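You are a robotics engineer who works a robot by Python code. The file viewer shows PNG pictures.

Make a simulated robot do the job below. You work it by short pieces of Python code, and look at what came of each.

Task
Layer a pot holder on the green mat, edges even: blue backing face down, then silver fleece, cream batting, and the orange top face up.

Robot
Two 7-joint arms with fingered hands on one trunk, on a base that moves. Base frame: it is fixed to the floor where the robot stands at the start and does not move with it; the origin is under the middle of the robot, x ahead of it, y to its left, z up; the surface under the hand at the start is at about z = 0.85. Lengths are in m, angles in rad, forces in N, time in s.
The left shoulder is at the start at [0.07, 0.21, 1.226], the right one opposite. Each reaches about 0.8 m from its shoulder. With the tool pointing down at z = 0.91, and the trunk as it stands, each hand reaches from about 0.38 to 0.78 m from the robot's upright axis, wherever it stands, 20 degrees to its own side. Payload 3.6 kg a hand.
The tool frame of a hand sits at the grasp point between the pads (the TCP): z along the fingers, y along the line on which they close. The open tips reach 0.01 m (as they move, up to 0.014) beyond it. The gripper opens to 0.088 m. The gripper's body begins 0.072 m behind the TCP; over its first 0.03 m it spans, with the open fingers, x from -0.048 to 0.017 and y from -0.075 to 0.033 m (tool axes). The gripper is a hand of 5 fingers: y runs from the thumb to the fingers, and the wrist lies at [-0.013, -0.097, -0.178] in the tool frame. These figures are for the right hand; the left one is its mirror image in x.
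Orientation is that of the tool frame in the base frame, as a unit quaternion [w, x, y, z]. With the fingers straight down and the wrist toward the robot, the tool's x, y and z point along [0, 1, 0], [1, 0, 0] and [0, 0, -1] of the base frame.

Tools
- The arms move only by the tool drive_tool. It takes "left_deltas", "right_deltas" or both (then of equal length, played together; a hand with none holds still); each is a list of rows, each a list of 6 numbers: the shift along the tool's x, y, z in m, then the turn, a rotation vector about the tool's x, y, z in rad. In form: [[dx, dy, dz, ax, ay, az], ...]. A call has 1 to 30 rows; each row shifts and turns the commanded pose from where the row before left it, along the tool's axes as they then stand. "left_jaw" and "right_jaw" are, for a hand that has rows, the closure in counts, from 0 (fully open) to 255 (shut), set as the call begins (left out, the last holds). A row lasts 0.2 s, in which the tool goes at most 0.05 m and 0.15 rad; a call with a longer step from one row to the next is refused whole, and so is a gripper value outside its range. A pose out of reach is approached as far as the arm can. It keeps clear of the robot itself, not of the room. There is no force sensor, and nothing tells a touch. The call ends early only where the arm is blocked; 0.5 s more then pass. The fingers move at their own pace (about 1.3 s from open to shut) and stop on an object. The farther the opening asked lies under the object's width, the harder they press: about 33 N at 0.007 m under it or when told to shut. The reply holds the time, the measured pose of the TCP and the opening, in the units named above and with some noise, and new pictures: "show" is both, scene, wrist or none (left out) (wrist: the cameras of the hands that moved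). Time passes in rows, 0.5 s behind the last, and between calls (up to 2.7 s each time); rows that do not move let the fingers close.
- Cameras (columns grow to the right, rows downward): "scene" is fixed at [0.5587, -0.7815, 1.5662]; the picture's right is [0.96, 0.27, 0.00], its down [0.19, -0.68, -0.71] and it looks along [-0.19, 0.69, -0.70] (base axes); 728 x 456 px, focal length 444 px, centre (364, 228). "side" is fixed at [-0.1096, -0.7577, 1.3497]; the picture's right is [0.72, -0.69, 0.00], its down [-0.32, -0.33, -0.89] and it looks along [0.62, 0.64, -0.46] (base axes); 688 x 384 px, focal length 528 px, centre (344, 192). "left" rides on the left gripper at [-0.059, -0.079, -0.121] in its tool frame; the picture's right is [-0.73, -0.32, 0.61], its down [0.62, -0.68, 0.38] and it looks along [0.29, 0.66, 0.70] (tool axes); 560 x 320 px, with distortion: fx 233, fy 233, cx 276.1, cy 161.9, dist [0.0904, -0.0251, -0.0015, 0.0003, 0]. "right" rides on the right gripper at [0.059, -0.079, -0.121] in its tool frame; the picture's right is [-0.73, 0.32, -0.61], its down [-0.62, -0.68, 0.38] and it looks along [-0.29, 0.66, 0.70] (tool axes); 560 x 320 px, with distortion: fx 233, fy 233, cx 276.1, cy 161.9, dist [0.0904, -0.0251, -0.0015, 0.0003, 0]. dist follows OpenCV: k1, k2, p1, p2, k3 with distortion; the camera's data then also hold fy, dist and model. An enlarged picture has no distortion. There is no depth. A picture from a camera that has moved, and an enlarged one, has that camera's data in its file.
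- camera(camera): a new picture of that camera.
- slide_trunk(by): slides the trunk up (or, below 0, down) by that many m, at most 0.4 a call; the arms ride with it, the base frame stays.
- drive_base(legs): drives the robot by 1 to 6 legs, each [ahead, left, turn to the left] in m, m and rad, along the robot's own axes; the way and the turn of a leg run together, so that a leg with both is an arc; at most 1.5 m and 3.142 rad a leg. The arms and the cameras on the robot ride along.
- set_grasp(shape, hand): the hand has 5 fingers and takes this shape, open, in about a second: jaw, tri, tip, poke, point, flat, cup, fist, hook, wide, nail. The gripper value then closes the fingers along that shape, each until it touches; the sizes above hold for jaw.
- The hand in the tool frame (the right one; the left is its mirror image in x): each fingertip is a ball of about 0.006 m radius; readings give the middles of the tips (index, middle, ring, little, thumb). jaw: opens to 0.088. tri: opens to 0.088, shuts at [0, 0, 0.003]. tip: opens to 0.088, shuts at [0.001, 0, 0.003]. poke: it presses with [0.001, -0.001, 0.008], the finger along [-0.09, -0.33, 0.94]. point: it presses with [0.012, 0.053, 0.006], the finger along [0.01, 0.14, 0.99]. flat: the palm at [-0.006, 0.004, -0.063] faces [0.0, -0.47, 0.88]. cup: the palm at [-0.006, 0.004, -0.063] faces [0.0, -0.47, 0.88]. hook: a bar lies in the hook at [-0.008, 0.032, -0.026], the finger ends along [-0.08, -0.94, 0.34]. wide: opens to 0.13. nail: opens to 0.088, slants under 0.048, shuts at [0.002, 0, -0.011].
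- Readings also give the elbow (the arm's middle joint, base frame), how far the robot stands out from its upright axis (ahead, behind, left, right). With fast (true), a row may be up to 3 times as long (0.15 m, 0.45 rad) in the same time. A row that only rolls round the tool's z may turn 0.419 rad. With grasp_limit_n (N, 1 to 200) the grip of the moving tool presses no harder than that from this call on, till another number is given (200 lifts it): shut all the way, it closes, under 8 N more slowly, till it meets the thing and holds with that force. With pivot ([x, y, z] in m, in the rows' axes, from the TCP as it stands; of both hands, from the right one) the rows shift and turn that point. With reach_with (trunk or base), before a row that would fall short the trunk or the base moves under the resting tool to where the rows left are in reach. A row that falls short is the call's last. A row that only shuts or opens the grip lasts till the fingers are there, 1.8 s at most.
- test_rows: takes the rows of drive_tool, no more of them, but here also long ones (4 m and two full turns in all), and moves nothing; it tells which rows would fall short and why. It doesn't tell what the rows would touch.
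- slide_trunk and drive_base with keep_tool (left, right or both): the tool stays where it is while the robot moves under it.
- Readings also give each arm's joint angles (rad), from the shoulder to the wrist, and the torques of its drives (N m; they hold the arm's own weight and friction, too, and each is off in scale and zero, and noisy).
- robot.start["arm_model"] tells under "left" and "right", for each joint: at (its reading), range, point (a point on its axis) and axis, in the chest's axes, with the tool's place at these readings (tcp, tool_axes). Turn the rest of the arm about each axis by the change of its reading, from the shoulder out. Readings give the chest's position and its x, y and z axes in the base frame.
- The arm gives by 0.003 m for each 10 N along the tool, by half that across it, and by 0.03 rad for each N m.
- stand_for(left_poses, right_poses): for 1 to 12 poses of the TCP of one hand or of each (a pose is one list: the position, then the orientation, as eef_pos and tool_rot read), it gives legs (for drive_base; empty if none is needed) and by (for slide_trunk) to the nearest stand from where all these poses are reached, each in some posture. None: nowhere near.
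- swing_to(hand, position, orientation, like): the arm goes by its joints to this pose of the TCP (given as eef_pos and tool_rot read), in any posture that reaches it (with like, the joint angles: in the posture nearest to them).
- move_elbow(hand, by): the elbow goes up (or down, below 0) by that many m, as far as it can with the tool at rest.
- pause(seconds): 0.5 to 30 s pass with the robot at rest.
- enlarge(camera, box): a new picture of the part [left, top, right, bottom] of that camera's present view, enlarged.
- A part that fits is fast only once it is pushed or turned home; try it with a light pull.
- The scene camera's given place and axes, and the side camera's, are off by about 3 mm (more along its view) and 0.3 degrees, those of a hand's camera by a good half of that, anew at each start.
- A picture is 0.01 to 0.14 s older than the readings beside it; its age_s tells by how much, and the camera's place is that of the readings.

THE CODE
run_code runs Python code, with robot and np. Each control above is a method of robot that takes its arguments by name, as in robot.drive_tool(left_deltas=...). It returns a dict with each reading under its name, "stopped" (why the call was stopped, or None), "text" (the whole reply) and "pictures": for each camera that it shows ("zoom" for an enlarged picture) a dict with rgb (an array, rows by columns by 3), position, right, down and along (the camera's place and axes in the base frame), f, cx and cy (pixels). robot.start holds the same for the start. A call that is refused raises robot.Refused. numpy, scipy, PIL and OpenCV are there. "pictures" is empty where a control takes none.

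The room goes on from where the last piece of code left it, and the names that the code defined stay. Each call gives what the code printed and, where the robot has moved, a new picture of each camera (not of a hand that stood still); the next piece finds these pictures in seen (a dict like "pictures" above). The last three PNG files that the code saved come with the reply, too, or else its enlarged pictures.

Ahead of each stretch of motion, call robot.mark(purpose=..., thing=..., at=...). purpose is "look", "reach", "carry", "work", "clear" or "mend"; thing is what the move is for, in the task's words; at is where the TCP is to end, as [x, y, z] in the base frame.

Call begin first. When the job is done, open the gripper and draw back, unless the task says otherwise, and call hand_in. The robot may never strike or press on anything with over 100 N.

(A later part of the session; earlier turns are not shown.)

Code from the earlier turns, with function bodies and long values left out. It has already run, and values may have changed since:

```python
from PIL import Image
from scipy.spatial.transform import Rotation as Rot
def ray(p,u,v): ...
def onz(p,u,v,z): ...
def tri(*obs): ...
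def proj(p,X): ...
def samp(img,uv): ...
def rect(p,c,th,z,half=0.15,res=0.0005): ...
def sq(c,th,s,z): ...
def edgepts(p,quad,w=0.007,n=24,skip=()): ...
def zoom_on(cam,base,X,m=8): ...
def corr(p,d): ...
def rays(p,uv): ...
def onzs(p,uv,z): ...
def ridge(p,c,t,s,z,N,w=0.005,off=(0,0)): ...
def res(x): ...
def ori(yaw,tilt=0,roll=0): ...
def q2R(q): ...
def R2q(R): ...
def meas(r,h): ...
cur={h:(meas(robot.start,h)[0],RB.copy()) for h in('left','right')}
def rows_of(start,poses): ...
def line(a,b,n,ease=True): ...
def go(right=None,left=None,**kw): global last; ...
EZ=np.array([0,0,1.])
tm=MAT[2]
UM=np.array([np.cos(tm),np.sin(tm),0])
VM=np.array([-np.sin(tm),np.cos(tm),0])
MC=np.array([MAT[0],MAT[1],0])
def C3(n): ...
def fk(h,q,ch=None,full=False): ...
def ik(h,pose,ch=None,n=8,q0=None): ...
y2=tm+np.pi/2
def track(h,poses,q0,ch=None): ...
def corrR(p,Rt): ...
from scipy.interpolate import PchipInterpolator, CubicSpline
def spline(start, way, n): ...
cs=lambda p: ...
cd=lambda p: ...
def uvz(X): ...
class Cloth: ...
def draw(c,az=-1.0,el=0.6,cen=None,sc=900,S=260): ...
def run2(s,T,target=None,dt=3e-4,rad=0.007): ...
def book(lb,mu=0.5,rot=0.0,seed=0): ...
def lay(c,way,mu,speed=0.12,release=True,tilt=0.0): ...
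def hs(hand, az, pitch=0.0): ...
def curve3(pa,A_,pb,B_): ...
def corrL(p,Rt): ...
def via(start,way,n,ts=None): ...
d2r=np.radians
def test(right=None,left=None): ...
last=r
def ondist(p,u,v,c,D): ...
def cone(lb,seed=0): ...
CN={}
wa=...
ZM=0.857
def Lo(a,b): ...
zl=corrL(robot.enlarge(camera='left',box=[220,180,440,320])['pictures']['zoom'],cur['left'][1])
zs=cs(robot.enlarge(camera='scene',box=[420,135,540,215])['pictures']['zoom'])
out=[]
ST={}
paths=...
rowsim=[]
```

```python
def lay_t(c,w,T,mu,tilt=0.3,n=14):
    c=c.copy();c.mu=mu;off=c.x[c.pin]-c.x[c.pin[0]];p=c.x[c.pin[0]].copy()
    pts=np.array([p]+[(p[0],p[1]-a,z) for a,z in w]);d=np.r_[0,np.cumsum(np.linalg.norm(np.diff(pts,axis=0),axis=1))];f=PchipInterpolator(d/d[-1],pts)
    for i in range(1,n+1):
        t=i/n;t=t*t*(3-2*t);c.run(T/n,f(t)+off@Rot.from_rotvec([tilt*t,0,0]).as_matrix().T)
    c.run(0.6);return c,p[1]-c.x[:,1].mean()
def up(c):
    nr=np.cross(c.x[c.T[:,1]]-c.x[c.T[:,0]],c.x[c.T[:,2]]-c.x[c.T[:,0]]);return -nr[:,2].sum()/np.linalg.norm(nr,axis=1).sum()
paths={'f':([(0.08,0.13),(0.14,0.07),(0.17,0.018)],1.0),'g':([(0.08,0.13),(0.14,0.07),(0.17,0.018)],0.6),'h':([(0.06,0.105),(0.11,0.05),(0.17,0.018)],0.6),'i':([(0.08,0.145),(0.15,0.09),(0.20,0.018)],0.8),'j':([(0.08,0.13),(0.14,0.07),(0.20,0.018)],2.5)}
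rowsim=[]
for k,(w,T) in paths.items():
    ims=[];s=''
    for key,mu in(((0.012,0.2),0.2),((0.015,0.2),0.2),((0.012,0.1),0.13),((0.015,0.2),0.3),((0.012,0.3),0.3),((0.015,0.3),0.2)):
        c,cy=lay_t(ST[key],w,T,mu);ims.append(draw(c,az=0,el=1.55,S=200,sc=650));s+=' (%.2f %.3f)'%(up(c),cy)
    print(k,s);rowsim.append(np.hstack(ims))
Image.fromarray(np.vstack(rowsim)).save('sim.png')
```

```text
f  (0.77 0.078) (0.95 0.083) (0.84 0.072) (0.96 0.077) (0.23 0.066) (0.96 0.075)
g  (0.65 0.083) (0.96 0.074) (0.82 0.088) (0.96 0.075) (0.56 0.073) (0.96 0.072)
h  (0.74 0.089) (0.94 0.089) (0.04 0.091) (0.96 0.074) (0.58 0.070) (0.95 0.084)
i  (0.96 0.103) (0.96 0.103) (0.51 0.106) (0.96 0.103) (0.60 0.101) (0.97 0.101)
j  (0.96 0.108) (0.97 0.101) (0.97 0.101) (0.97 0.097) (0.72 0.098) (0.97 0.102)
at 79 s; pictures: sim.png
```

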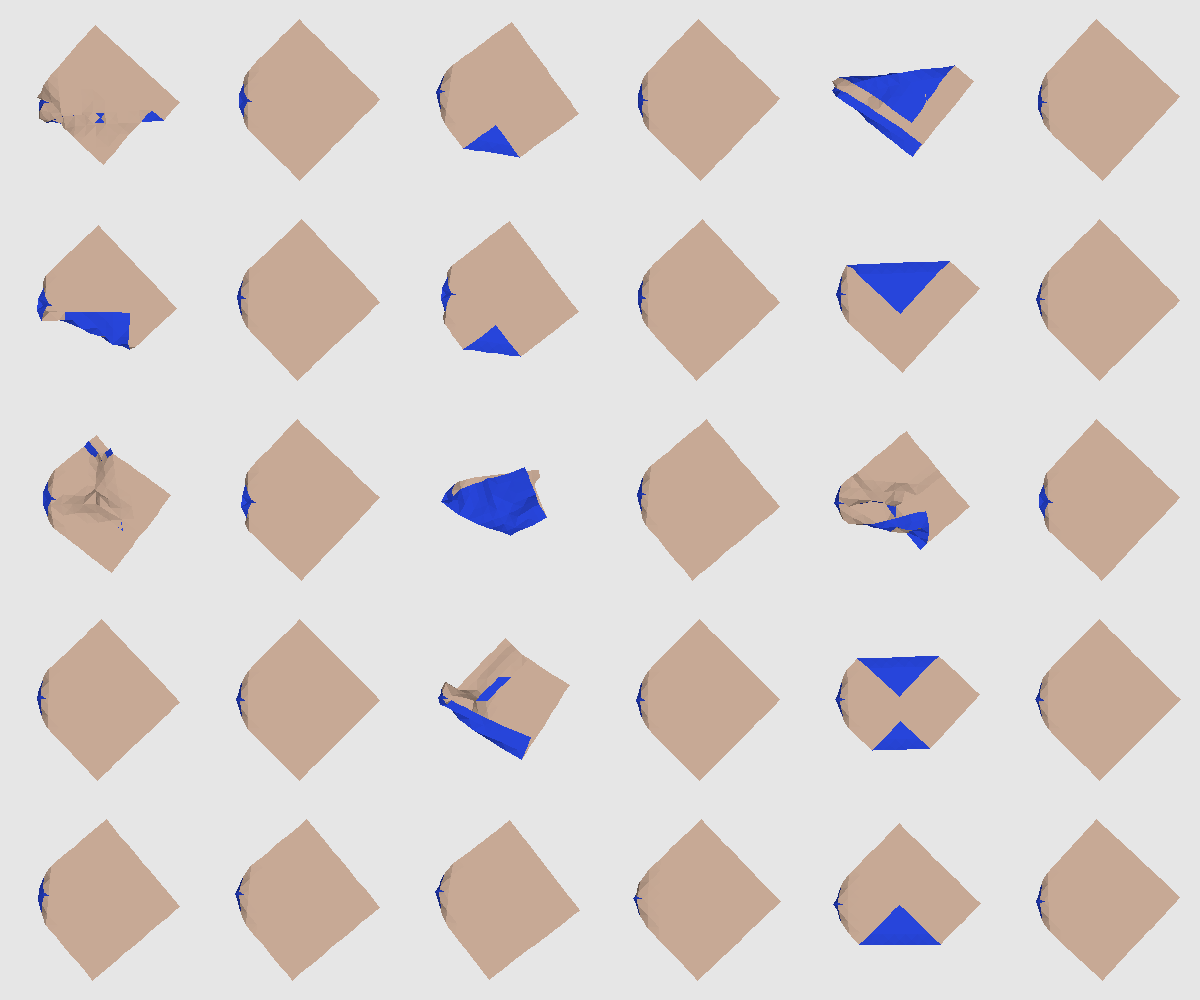

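```python
p0=cur['left'][0].copy();p0[2]=0
D2=np.array([np.cos(d2r(-148)),np.sin(d2r(-148)),0])
pts=np.array([cur['left'][0]]+[p0+D2*a+EZ*(ZM+z) for a,z in [(0.08,0.134),(0.142,0.076),(0.182,0.019)]])
d=np.r_[0,np.cumsum(np.linalg.norm(np.diff(pts,axis=0),axis=1))];f=PchipInterpolator(d/d[-1],pts);PL=[]
for i in range(1,9):
    t=i/8;t=0.2*t+0.8*t*t*(3-2*t);PL.append((f(t),Lo(-124-2*t,-72-10*t)))
print(PL[-1][0],uvz(PL[-1][0]))
if test(None,PL):
    r=go(left=PL)
    zs=cs(robot.enlarge(camera='scene',box=[355,130,535,265])['pictures']['zoom'])
```

```text
[ 0.4383 -0.0043  0.876 ] [[-0.0745 -0.0944  0.876 ]]
every row is in reach
left pos [ 0.4412 -0.0034  0.8781] err mm [2.9 0.9 2.1] rot err [-0.002  0.003  0.007] open 0.0
at 82 s; pictures: scene, left, side, 120_zoom.png
```

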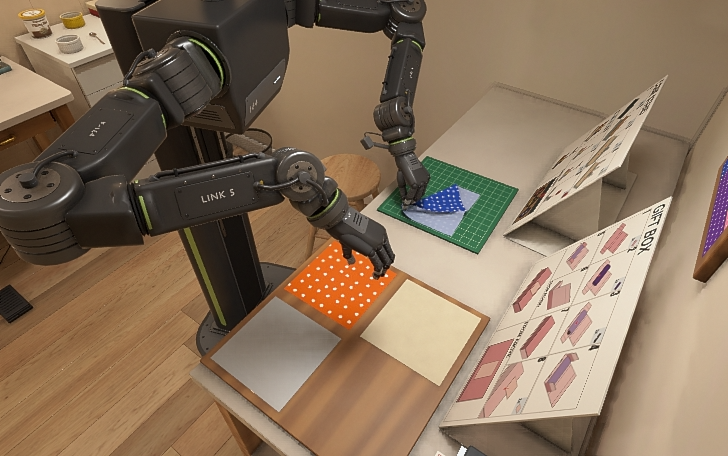

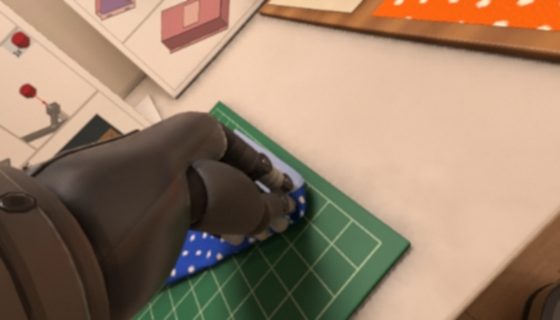

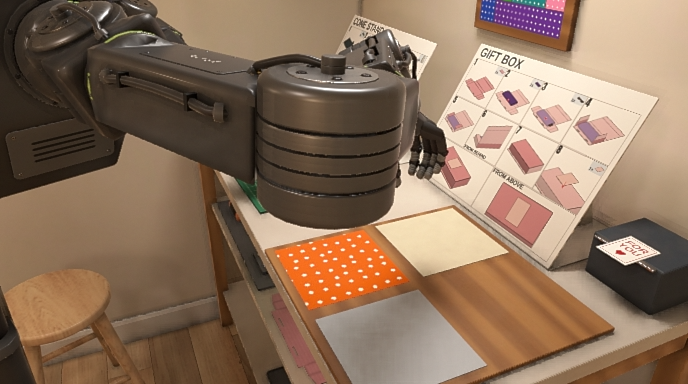

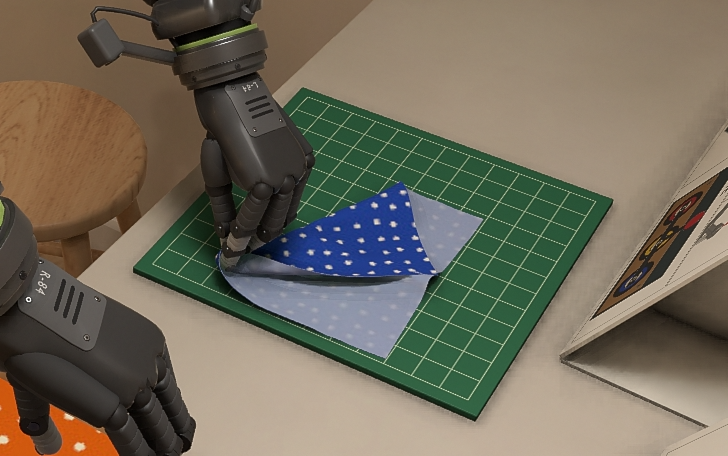

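```python
zs=cs(robot.enlarge(camera='scene',box=[385,170,505,245])['pictures']['zoom'])
Image.fromarray(rect(zs,MC,tm,ZM+0.001,0.15,0.0004)).save('a.png');Image.fromarray(zs['rgb']).resize((1456,912),Image.BICUBIC).save('b.png')
```

```text
at 82 s; pictures: a.png, b.png
```

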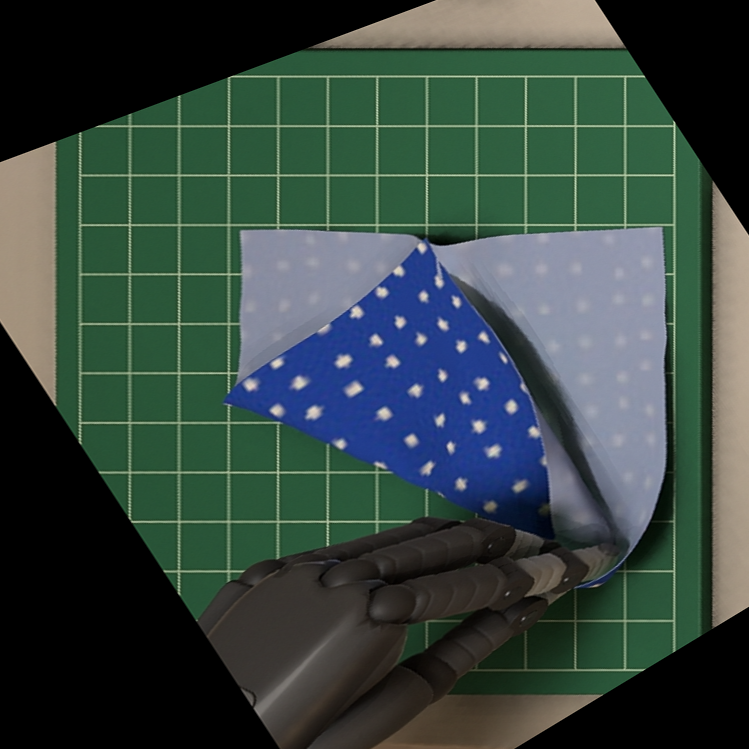

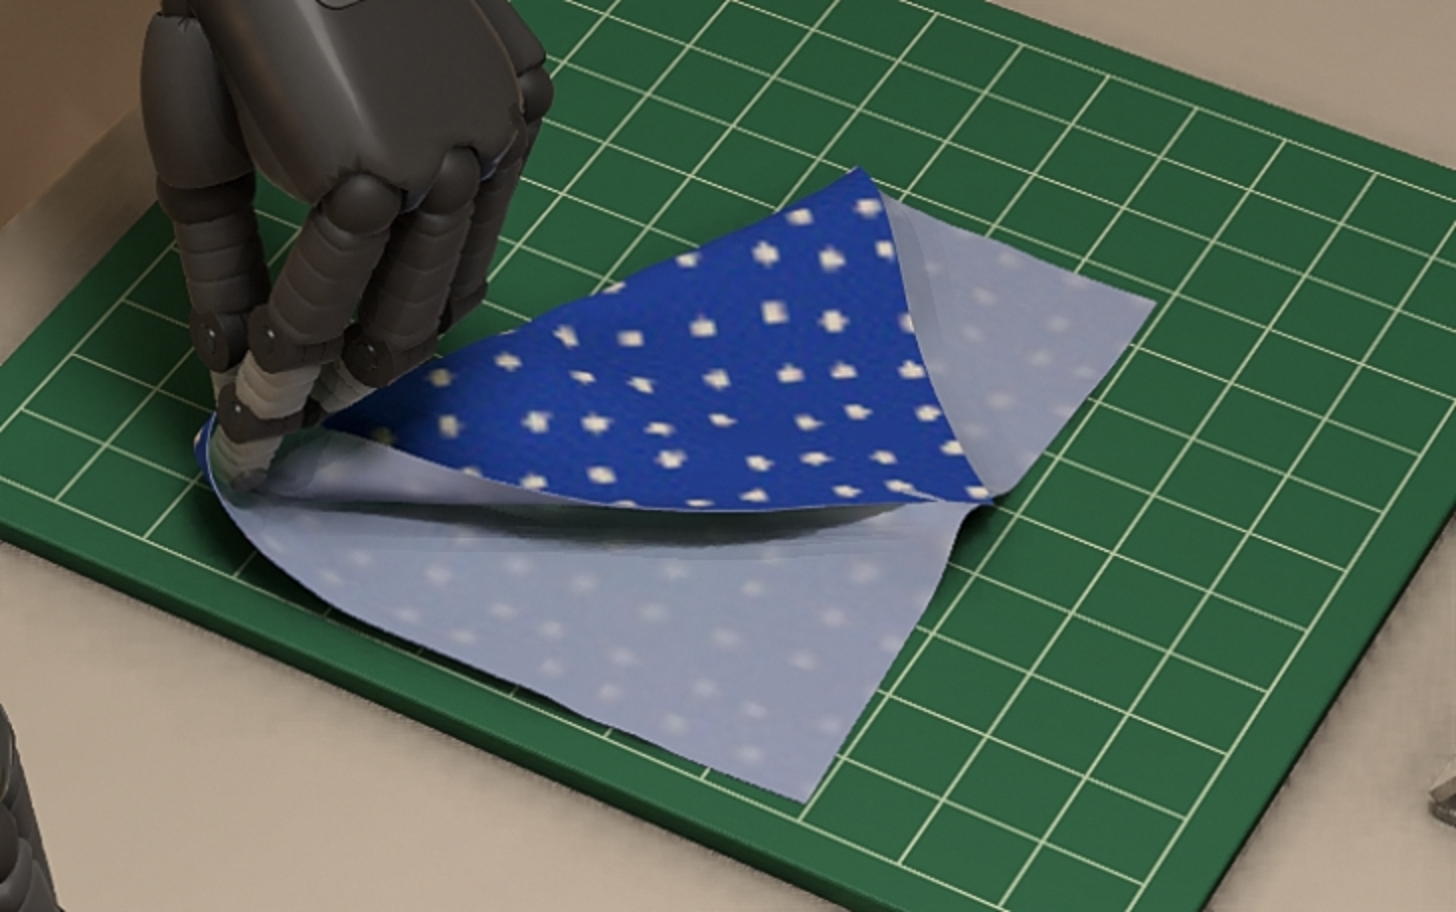

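```python
def M3(u,v,z):return MC+UM*u+VM*v+EZ*z
gT=M3(0.041,-0.0855,0)
robot.mark(purpose='mend',thing='blue backing',at=(gT+EZ*0.866).tolist())
PR=spline((cur['right'][0],d2r(5)),[(M3(0.03,-0.17,0.985),y2-0.25),(gT+EZ*0.92,y2),(gT+EZ*0.878,y2)],18)
if test(PR):
    r=go(right=PR,right_jaw=148);print(r['right_fingertips'],r['right_joint torques'],r['right_joint angles'])
    zr=corrR(robot.enlarge(camera='right',box=[160,130,380,290])['pictures']['zoom'],cur['right'][1])
```

```text
every row is in reach
right pos [ 0.5523 -0.0301  0.8771] err mm [ 1.1  0.3 -0.9] rot err [ 0.003 -0.005 -0.003] open 0.0354
[[0.0049, 0.0232, 0.0029], [-0.0097, 0.0249, 0.0039], [-0.0235, 0.0252, 0.0003], [-0.0366, 0.0273, -0.0101], [0.0003, -0.0254, 0.003]] [15.38, 0.99, 4.66, 0.44, 0.03, 0.49, -0.14] [1.426, 0.468, -1.908, 1.377, 1.878, -0.557, -0.574]
at 86 s; pictures: scene, right, side, 125_zoom.png
```

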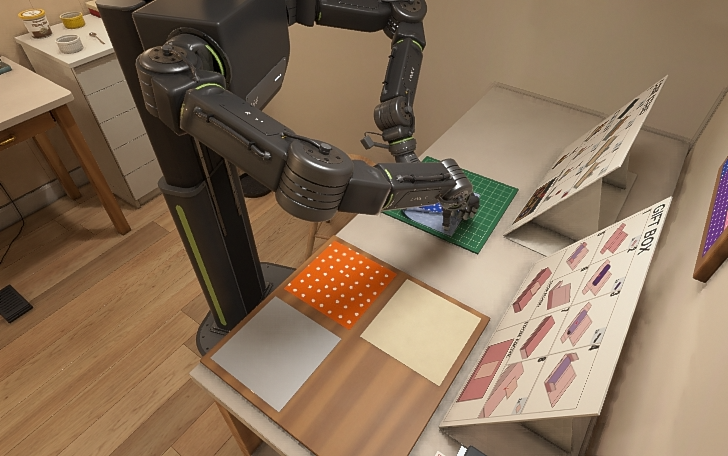

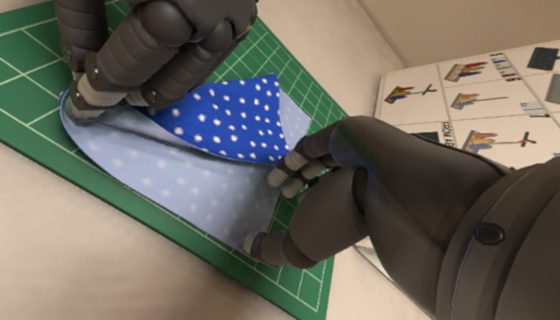

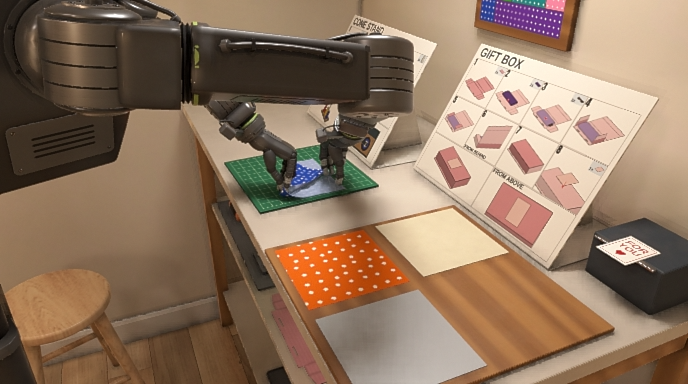

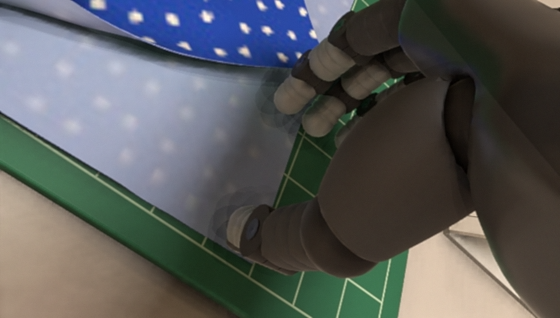

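```python
def tips(r,h):
    p,R=meas(r,h);return p+np.array(r[h+'_fingertips'])@R.T
ft=tips(last,'right');print(uvz(ft));fl=ft.copy();fl[:,2]=ZM
print(proj(zr,ft),proj(zr,fl))
print(uvz(onzs(zr,[(0,116),(100,174),(200,233),(238,255),(300,130),(280,190)],ZM)))
zd=cd(robot.enlarge(camera='side',box=[265,140,380,204])['pictures']['zoom'])
```

```text
[[ 0.0371 -0.0616  0.8743]
 [ 0.0517 -0.06    0.8733]
 [ 0.0655 -0.0597  0.877 ]
 [ 0.0786 -0.0577  0.8874]
 [ 0.0415 -0.1103  0.874 ]]
[[287.4555  97.8524]
 [315.5879 118.8998]
 [347.7029 136.9058]
 [392.2513 145.1182]
 [244.6642 225.081 ]] [[260.6845 112.7944]
 [289.3075 131.3675]
 [313.9493 150.5366]
 [337.4421 164.4664]
 [216.3599 232.9295]]
[[-0.0307 -0.1168  0.857 ]
 [ 0.0001 -0.115   0.857 ]
 [ 0.0364 -0.1132  0.857 ]
 [ 0.0519 -0.1123  0.857 ]
 [ 0.056  -0.0561  0.857 ]
 [ 0.0575 -0.0838  0.857 ]]
at 86 s; pictures: 127_zoom.png
```

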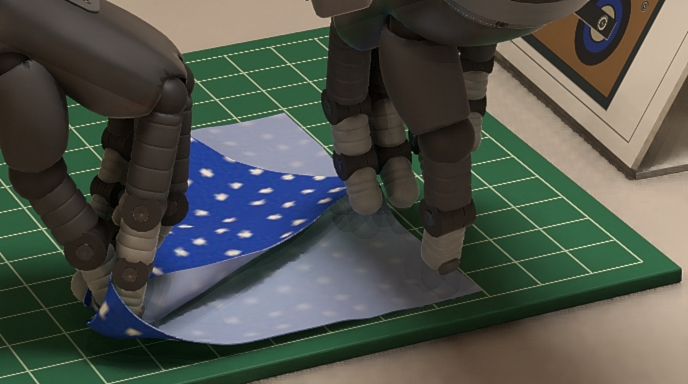

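```python
gT=M3(0.039,-0.0838,0)
g=(gT+EZ*0.8635,ori(y2,-0.012))
r=go(right=line(cur['right'],g,4)+[g]);print(r['right_joint torques'],uvz(tips(r,'right')))
```

```text
right pos [ 0.5513 -0.0274  0.8676] err mm [1.5 0.8 4.1] rot err [-0.002  0.002 -0.003] open 0.0372
[11.91, -0.25, 2.14, 0.52, -0.05, -0.15, -0.2] [[ 0.0353 -0.0593  0.8649]
 [ 0.0495 -0.0589  0.865 ]
 [ 0.0637 -0.0575  0.8675]
 [ 0.0769 -0.0555  0.8779]
 [ 0.0414 -0.1085  0.8643]]
at 88 s; pictures: scene, right, side
```

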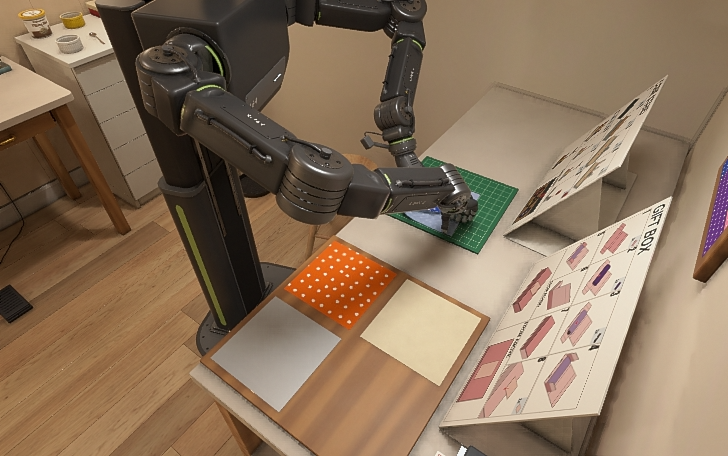

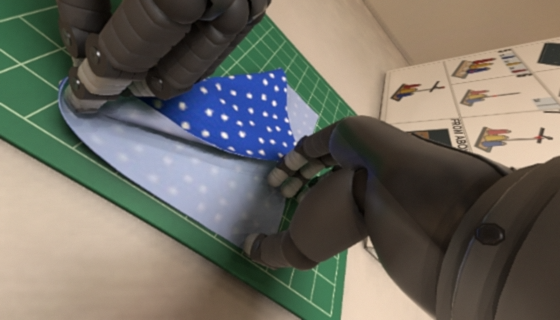

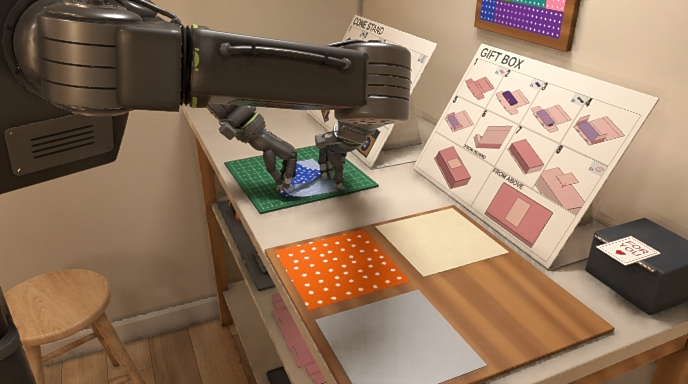

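```python
ZM=0.858
r=go(right=[g]*8,right_jaw=255);print(r['right_fingertips'])
zr=corrR(robot.enlarge(camera='right',box=[160,130,380,290])['pictures']['zoom'],cur['right'][1])
zd=cd(robot.enlarge(camera='side',box=[265,140,380,204])['pictures']['zoom'])
```

```text
right pos [ 0.5505 -0.0268  0.8637] err mm [0.7 1.4 0.2] rot err [ 0.004  0.001 -0.003] open 0.0019
[[0.0048, -0.0009, 0.0009], [-0.0077, -0.005, -0.0002], [-0.0239, -0.0006, 0.0], [-0.0348, 0.0012, -0.0094], [0.0, -0.0005, -0.0033]]
at 90 s; pictures: scene, right, side, 131_zoom.png, 132_zoom.png
```

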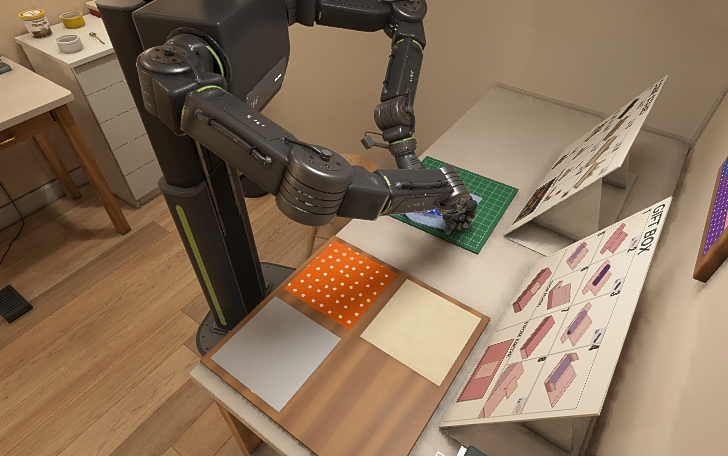

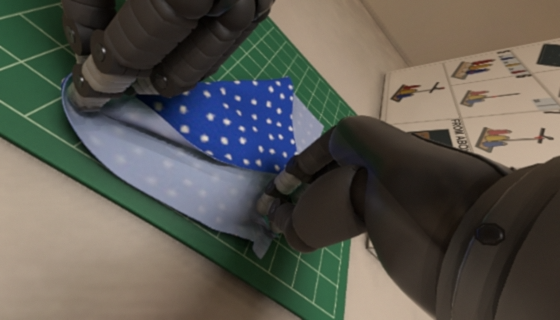

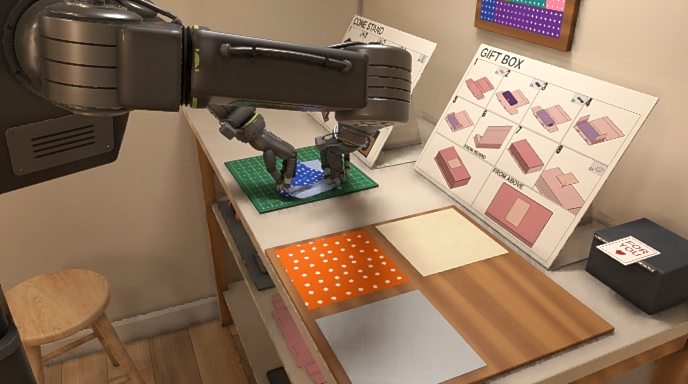

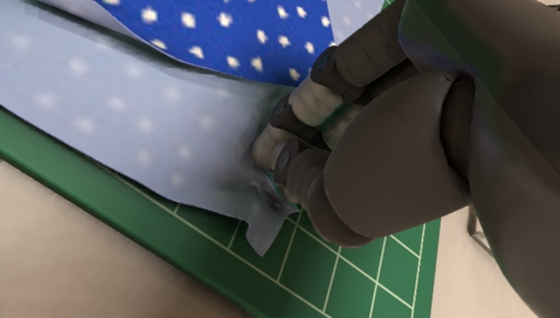

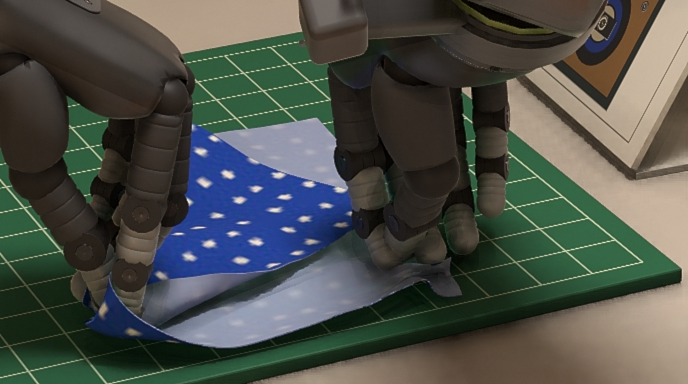

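```python
print(uvz(cur['left'][0]))
PR=via(cur['right'],[(M3(0.041,-0.083,0.885),ori(y2)),(M3(0.047,-0.072,0.925),ori(y2))],7)
PL=via(cur['left'],[(M3(-0.074,-0.090,0.890),Lo(-130,-82)),(M3(-0.073,-0.078,0.922),Lo(-136,-82))],7)
if test(PR,PL):
    r=go(right=PR,left=PL);print(r['right_fingertips'])
    zd=cd(robot.enlarge(camera='side',box=[240,115,400,215])['pictures']['zoom'])
```

```text
[[-0.0745 -0.0944  0.876 ]]
every row is in reach
right pos [ 0.562  -0.0169  0.925 ] err mm [1.  2.4 0. ] rot err [ 0.005  0.007 -0.001] open 0.0
left pos [0.4455 0.0136 0.9241] err mm [0.8 2.7 2.1] rot err [0.001 0.005 0.005] open 0.0
[[0.0043, -0.0067, -0.0017], [-0.0079, -0.0072, -0.0024], [-0.0236, 0.0024, -0.0005], [-0.0352, 0.0042, -0.0097], [0.0005, 0.0108, -0.0061]]
at 94 s; pictures: scene, right, left, side, 136_zoom.png
```

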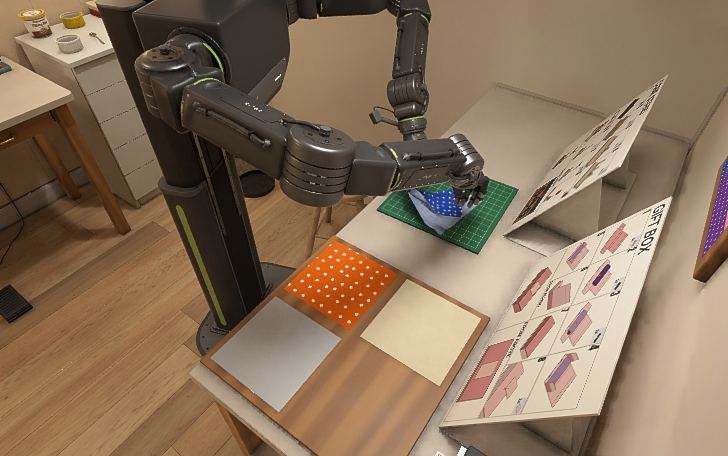

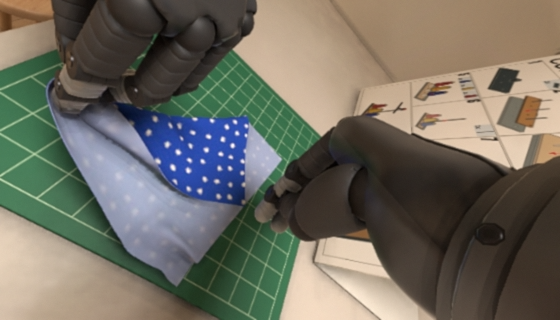

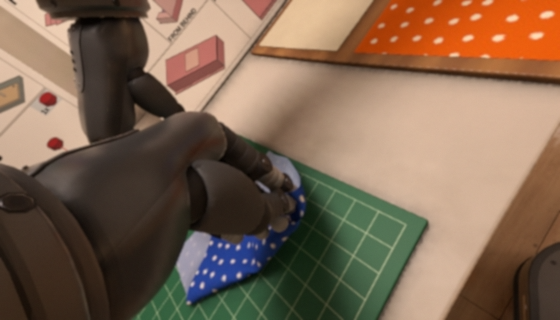

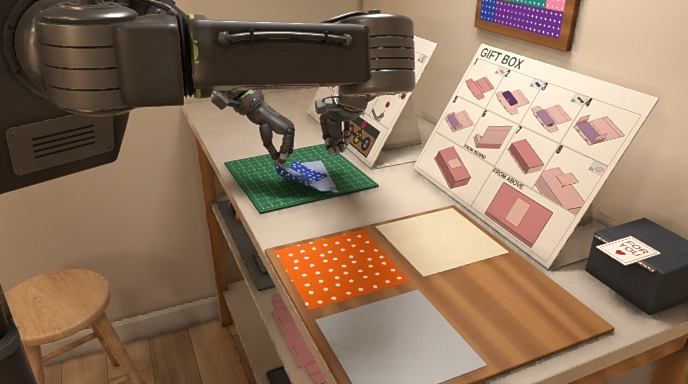

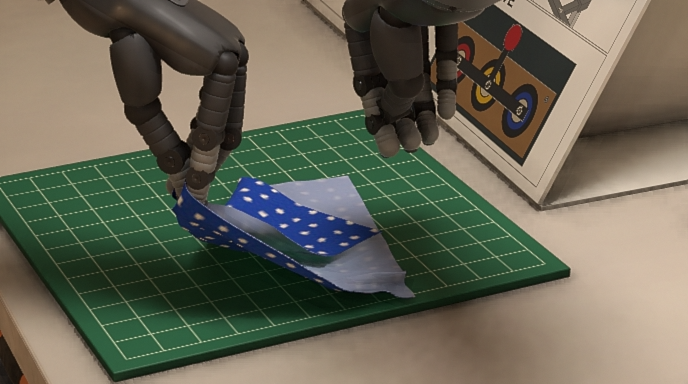

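```python
zr=corrR(robot.enlarge(camera='right',box=[40,90,320,300])['pictures']['zoom'],cur['right'][1])
zd=cd(robot.enlarge(camera='side',box=[255,145,370,209])['pictures']['zoom'])
zs=cs(robot.enlarge(camera='scene',box=[385,170,505,245])['pictures']['zoom'])
```

```text
at 94 s; pictures: 138_zoom.png, 139_zoom.png, 140_zoom.png
```

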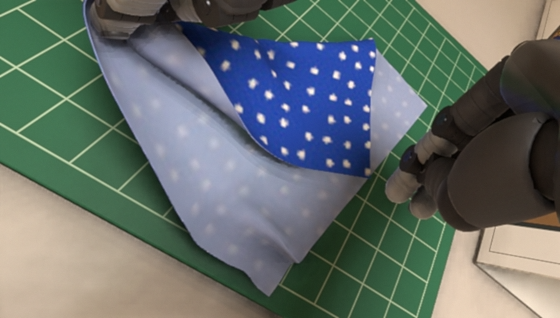

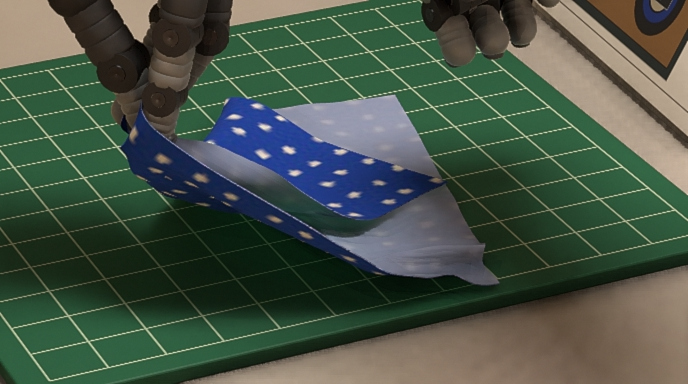

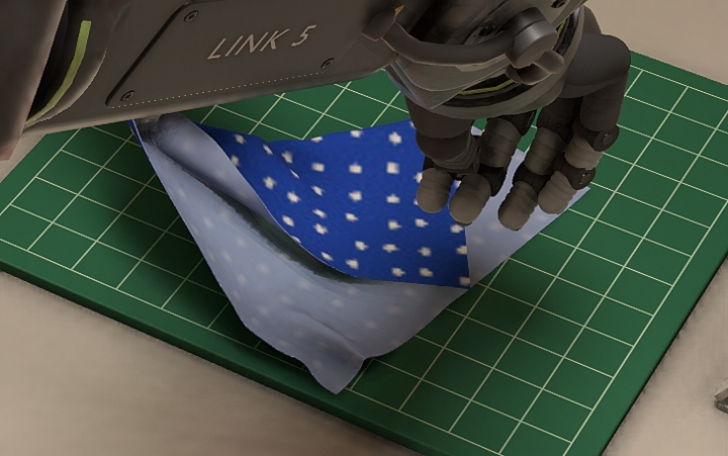

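```python
PL=line(cur['left'],(M3(-0.058,-0.082,0.972),Lo(-136,-80)),7)
PR=line(cur['right'],(M3(0.045,-0.095,0.92),ori(y2)),7)
if test(PR,PL):
    r=go(right=PR,left=PL,right_jaw=160);print(r['right_fingertips'])
zr=corrR(robot.enlarge(camera='right',box=[40,90,320,300])['pictures']['zoom'],cur['right'][1])
zd=cd(robot.enlarge(camera='side',box=[255,135,380,209])['pictures']['zoom'])
zs=cs(robot.enlarge(camera='scene',box=[385,170,505,245])['pictures']['zoom'])
```

```text
every row is in reach
right pos [ 0.5534 -0.0392  0.9196] err mm [ 1.2  1.5 -0.4] rot err [ 0.002  0.002 -0.001] open 0.0138
left pos [0.458  0.0022 0.9731] err mm [ 0.2 -0.4  1.1] rot err [-0.001  0.002  0.006] open 0.0
[[0.0048, -0.0023, -0.0036], [-0.0091, 0.0001, -0.0062], [-0.0229, 0.023, 0.0003], [-0.0346, 0.0242, -0.0103], [0.0002, 0.0082, -0.0054]]
at 96 s; pictures: scene, right, left, side, 143_zoom.png, 144_zoom.png, 145_zoom.png
```

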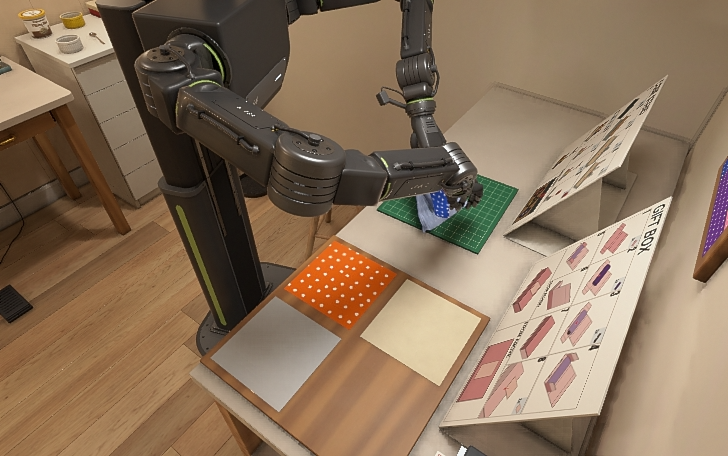

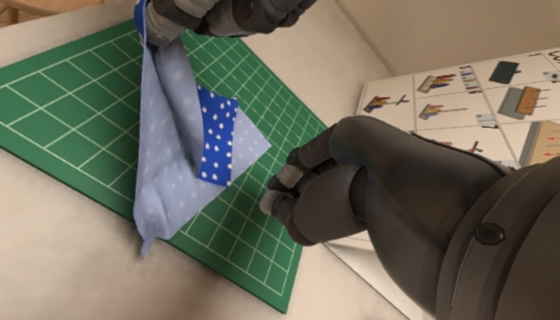

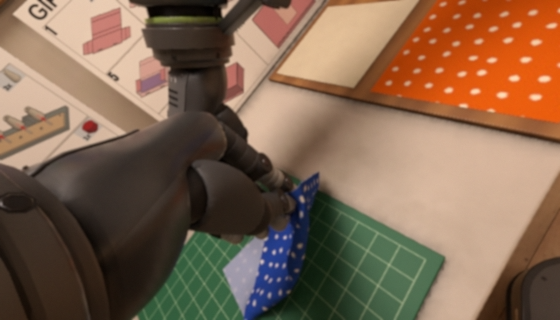

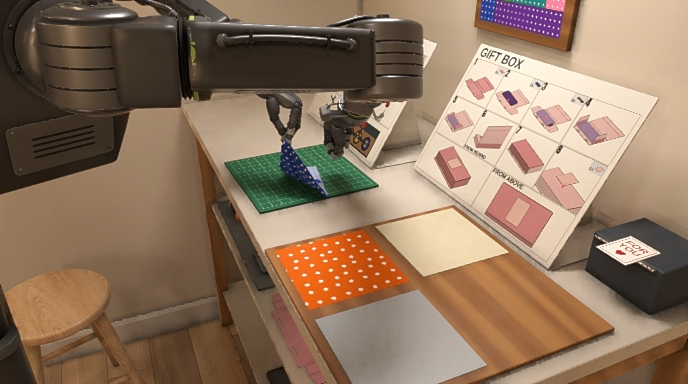

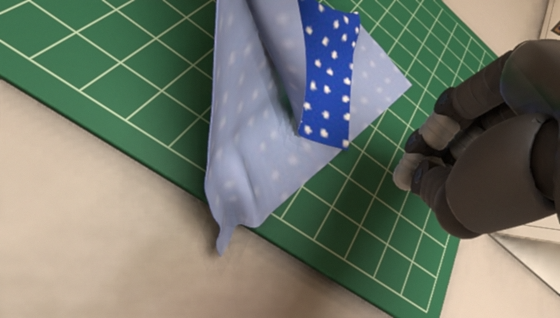

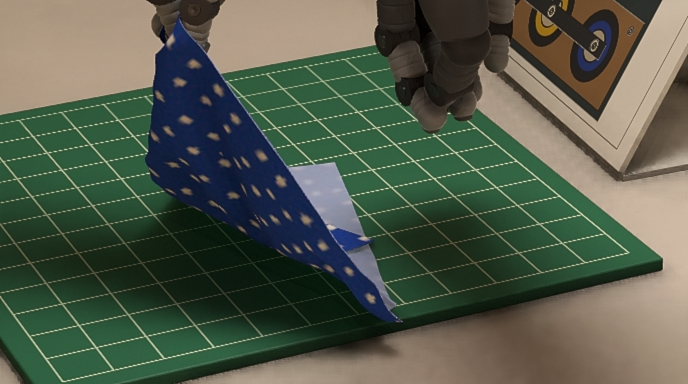

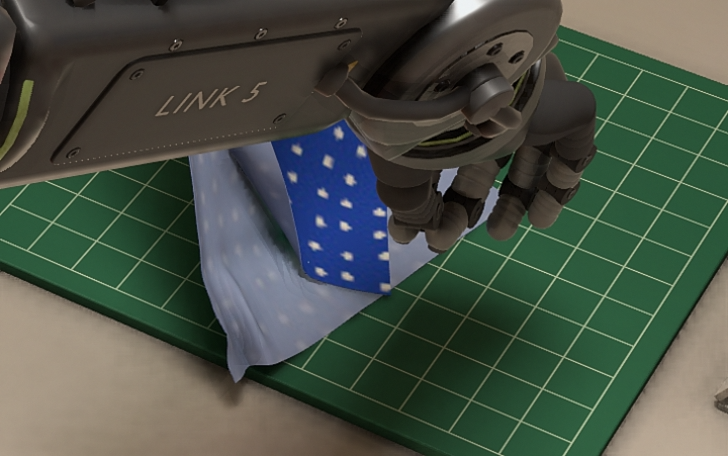

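```python
robot.mark(purpose='mend',thing='hooked fingers of the right hand',at=cur['right'][0].tolist())
r=go(right=[cur['right']]*5,right_jaw=0);print(r['right_fingertips'])
robot.enlarge(camera='side',box=[280,100,395,175])
```

```text
right pos [ 0.5537 -0.0394  0.9198] err mm [ 1.5  1.3 -0.2] rot err [ 0.005  0.007 -0.001] open 0.0812
[[0.0049, 0.0487, 0.0014], [-0.0091, 0.0502, 0.0033], [-0.0232, 0.0509, -0.0007], [-0.0364, 0.0483, -0.0155], [0.0002, -0.05, 0.0013]]
at 103 s; pictures: scene, right, side, 148_zoom.png
```

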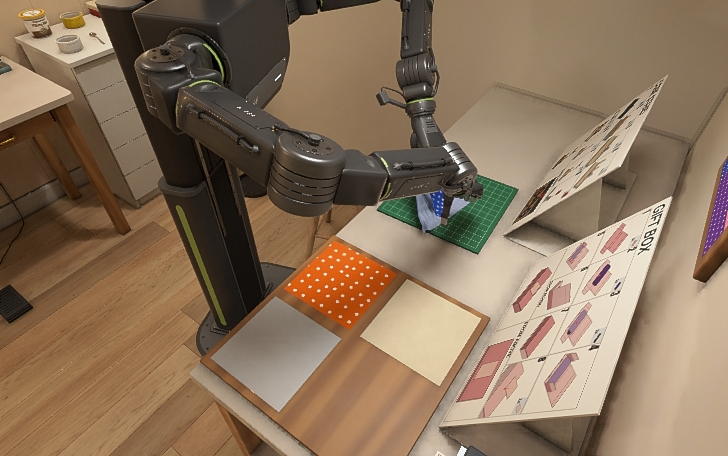

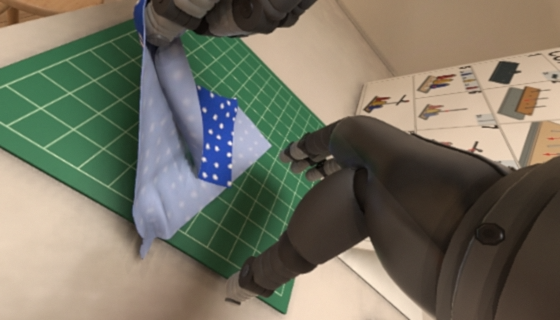

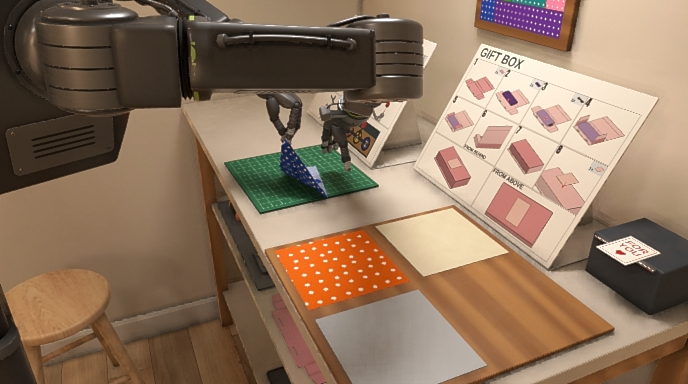

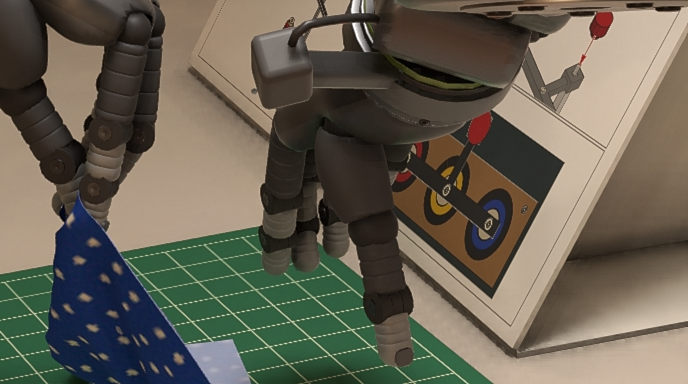

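```python
zr=corrR(robot.enlarge(camera='right',box=[40,90,320,300])['pictures']['zoom'],cur['right'][1])
zd=cd(robot.enlarge(camera='side',box=[255,135,380,209])['pictures']['zoom'])
zs=cs(robot.enlarge(camera='scene',box=[385,170,505,245])['pictures']['zoom'])
X,e=tri((zs,236,382),(zd,401,322),(zr,220,255));print(uvz(X),e)
side_edge=[(401,322),(385,297),(355,260),(330,230),(300,190),(265,140),(220,75),(181,19)]
c_=curve3(zs,[(229,368),(227,340),(218,318),(208,292),(202,262),(198,220),(192,170)],zd,side_edge);print(np.c_[uvz(c_[:,:3]),c_[:,3]])
c_=curve3(zs,[(247,366),(275,362),(300,350),(330,330),(360,312),(388,293)],zr,[(220,255),(237,226),(258,226),(285,203),(315,175),(348,148)]);print(np.c_[uvz(c_[:,:3]),c_[:,3]])
```

```text
[[ 0.0052 -0.1453  0.8645]] [0.0002, 0.0006, 0.0007]
[[ 0.0023 -0.1467  0.871   0.0001]
 [-0.0018 -0.142   0.8791  0.0001]
 [-0.0068 -0.1411  0.8869  0.0001]
 [-0.0126 -0.1396  0.8958  0.    ]
 [-0.0181 -0.1355  0.9045  0.0002]
 [-0.0247 -0.1284  0.9166  0.    ]
 [-0.0325 -0.1212  0.9316  0.0001]]
[[ 0.0037 -0.133   0.8613  0.    ]
 [ 0.0115 -0.1257  0.8617  0.    ]
 [ 0.0155 -0.1126  0.8593  0.    ]
 [ 0.0198 -0.0957  0.8582  0.    ]
 [ 0.0245 -0.0792  0.8569  0.0001]
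 [ 0.029  -0.0646  0.8576  0.0001]]
at 105 s; pictures: 150_zoom.png, 151_zoom.png, 152_zoom.png
```

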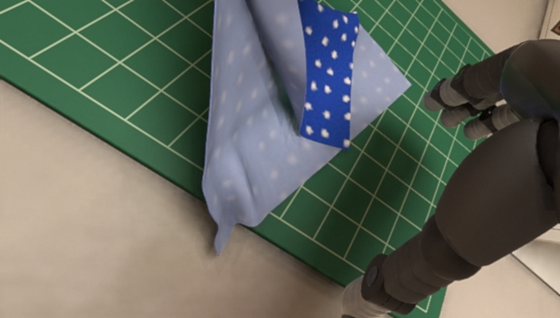

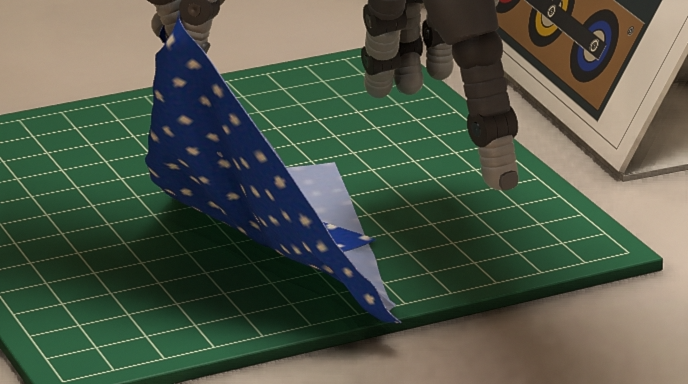

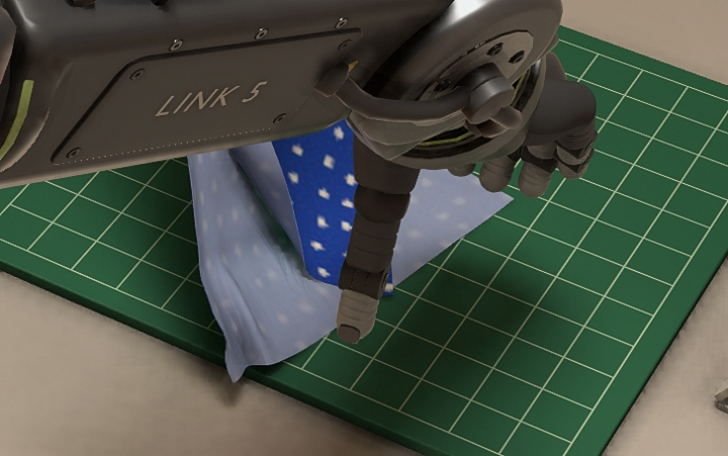

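```python
SPH=np.array([[0.059,-0.079,-0.121,0.024],[0.03,-0.088,-0.15,0.02],[-0.015,-0.02,-0.09,0.042],[-0.013,-0.06,-0.135,0.04],[-0.013,-0.097,-0.178,0.052],[0.005,0.035,-0.045,0.014],[-0.03,0.035,-0.045,0.014],[0,-0.04,-0.05,0.016],[0.003,0.022,-0.005,0.009],[-0.025,0.022,-0.005,0.009],[0,-0.022,-0.005,0.009],[-0.037,0.022,-0.012,0.008]])
def sph(h,pose):
    S=SPH[:,:3]*([1,1,1] if h=='right' else [-1,1,1]);return pose[0]+S@pose[1].T
def clear(PR,PL):
    n=max(len(PR),len(PL));PR=list(PR)+[PR[-1]]*(n-len(PR));PL=list(PL)+[PL[-1]]*(n-len(PL));out=[]
    for a,b in zip(PR,PL):
        A_,B_=sph('right',a),sph('left',b);out.append((np.linalg.norm(A_[:,None]-B_[None],axis=2)-SPH[:,3][:,None]-SPH[:,3][None]).min())
    return np.round(out,3)
RT=hs('right',tm+d2r(77),d2r(-45))
pinT=M3(-0.0065,-0.1295,0.8895);gT=pinT-RT@[0.002,0,0.003];so=(gT-RT[:,2]*0.04,RT)
Rm=line(cur['right'],so,2,False)[0][1]
PR=via(cur['right'],[(M3(0.035,-0.185,0.935),Rm),so],17)
print(clear(PR+[(gT,RT)],[cur['left']]),(sph('right',(gT,RT))[:,2]-SPH[:,3]).round(3))
robot.mark(purpose='mend',thing='blue backing',at=gT.tolist())
if test(PR+[(gT,RT)]):
    r=go(right=PR,right_jaw=170,grasp_limit_n=10);print(r['right_fingertips'],r['right_joint angles'])
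    zr=corrR(robot.enlarge(camera='right',box=[130,130,370,290])['pictures']['zoom'],cur['right'][1])
    print(proj(zr,pinT))
```

```text
[0.037 0.044 0.051 0.061 0.072 0.081 0.089 0.096 0.099 0.103 0.1   0.095 0.089 0.083 0.077 0.072 0.067 0.054] [0.993 0.997 0.901 0.936 0.955 0.912 0.887 0.91  0.887 0.867 0.885 0.865]
every row is in reach
right pos [ 0.4764 -0.0845  0.9199] err mm [-0.2  1.1  1.4] rot err [ 0.002 -0.002 -0.005] open 0.0301
[[0.0046, 0.02, 0.0033], [-0.0091, 0.0202, 0.0025], [-0.0236, 0.0207, 0.0004], [-0.0366, 0.0226, -0.0104], [-0.0001, -0.0217, 0.0022]] [0.654, 0.848, -1.262, 2.21, -0.038, -1.145, 2.283]
[[249.7967 181.5439]]
at 110 s; pictures: scene, right, side, 155_zoom.png
```

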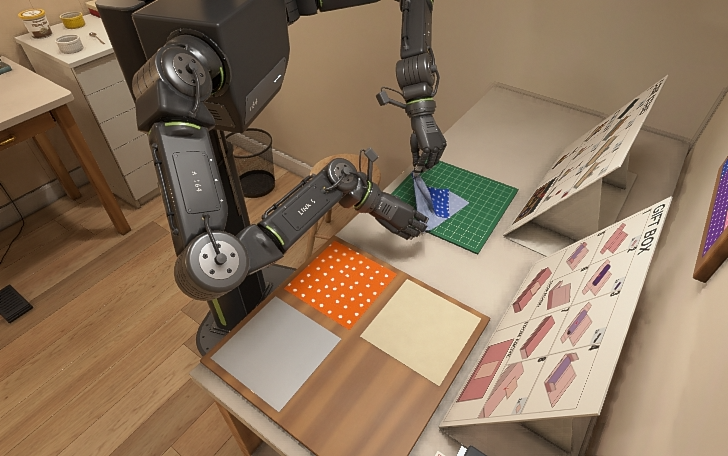

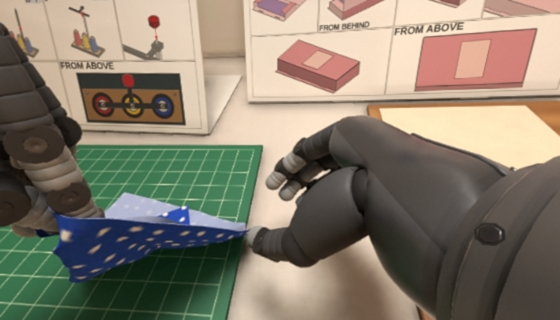

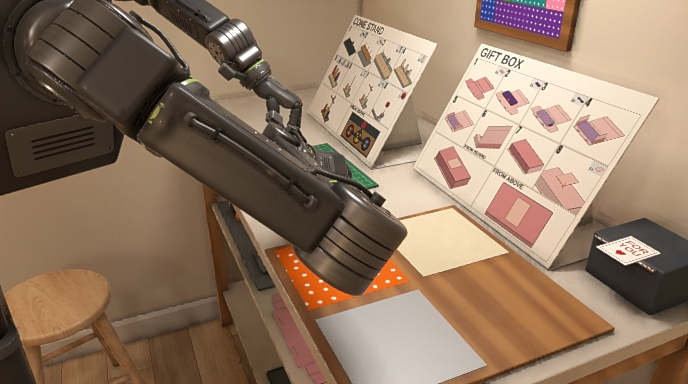

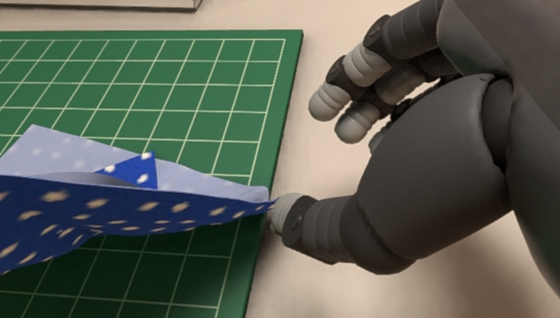

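```python
zs=cs(robot.enlarge(camera='scene',box=[385,170,505,245])['pictures']['zoom'])
print(proj(zr,[M3(0.0052,-0.1453,0.8645),M3(-0.0068,-0.1411,0.8869),M3(-0.0181,-0.1355,0.9045),M3(-0.0325,-0.1212,0.9316)]))
print(proj(zs,[M3(0.0052,-0.1453,0.8645),M3(-0.0068,-0.1411,0.8869),M3(-0.0181,-0.1355,0.9045),M3(-0.0325,-0.1212,0.9316)]))
print(uvz(tips(last,'right')))
```

```text
[[301.8716 190.3811]
 [279.6482 186.9873]
 [250.3186 188.0731]
 [173.4479 180.4382]]
[[235.8821 381.4131]
 [217.8268 318.3397]
 [201.848  262.4599]
 [191.8399 169.716 ]]
[[ 0.0065 -0.1587  0.9208]
 [ 0.0044 -0.1687  0.9117]
 [ 0.0022 -0.1802  0.9029]
 [ 0.0002 -0.197   0.9013]
 [-0.035  -0.1531  0.9183]]
at 112 s; pictures: 157_zoom.png
```

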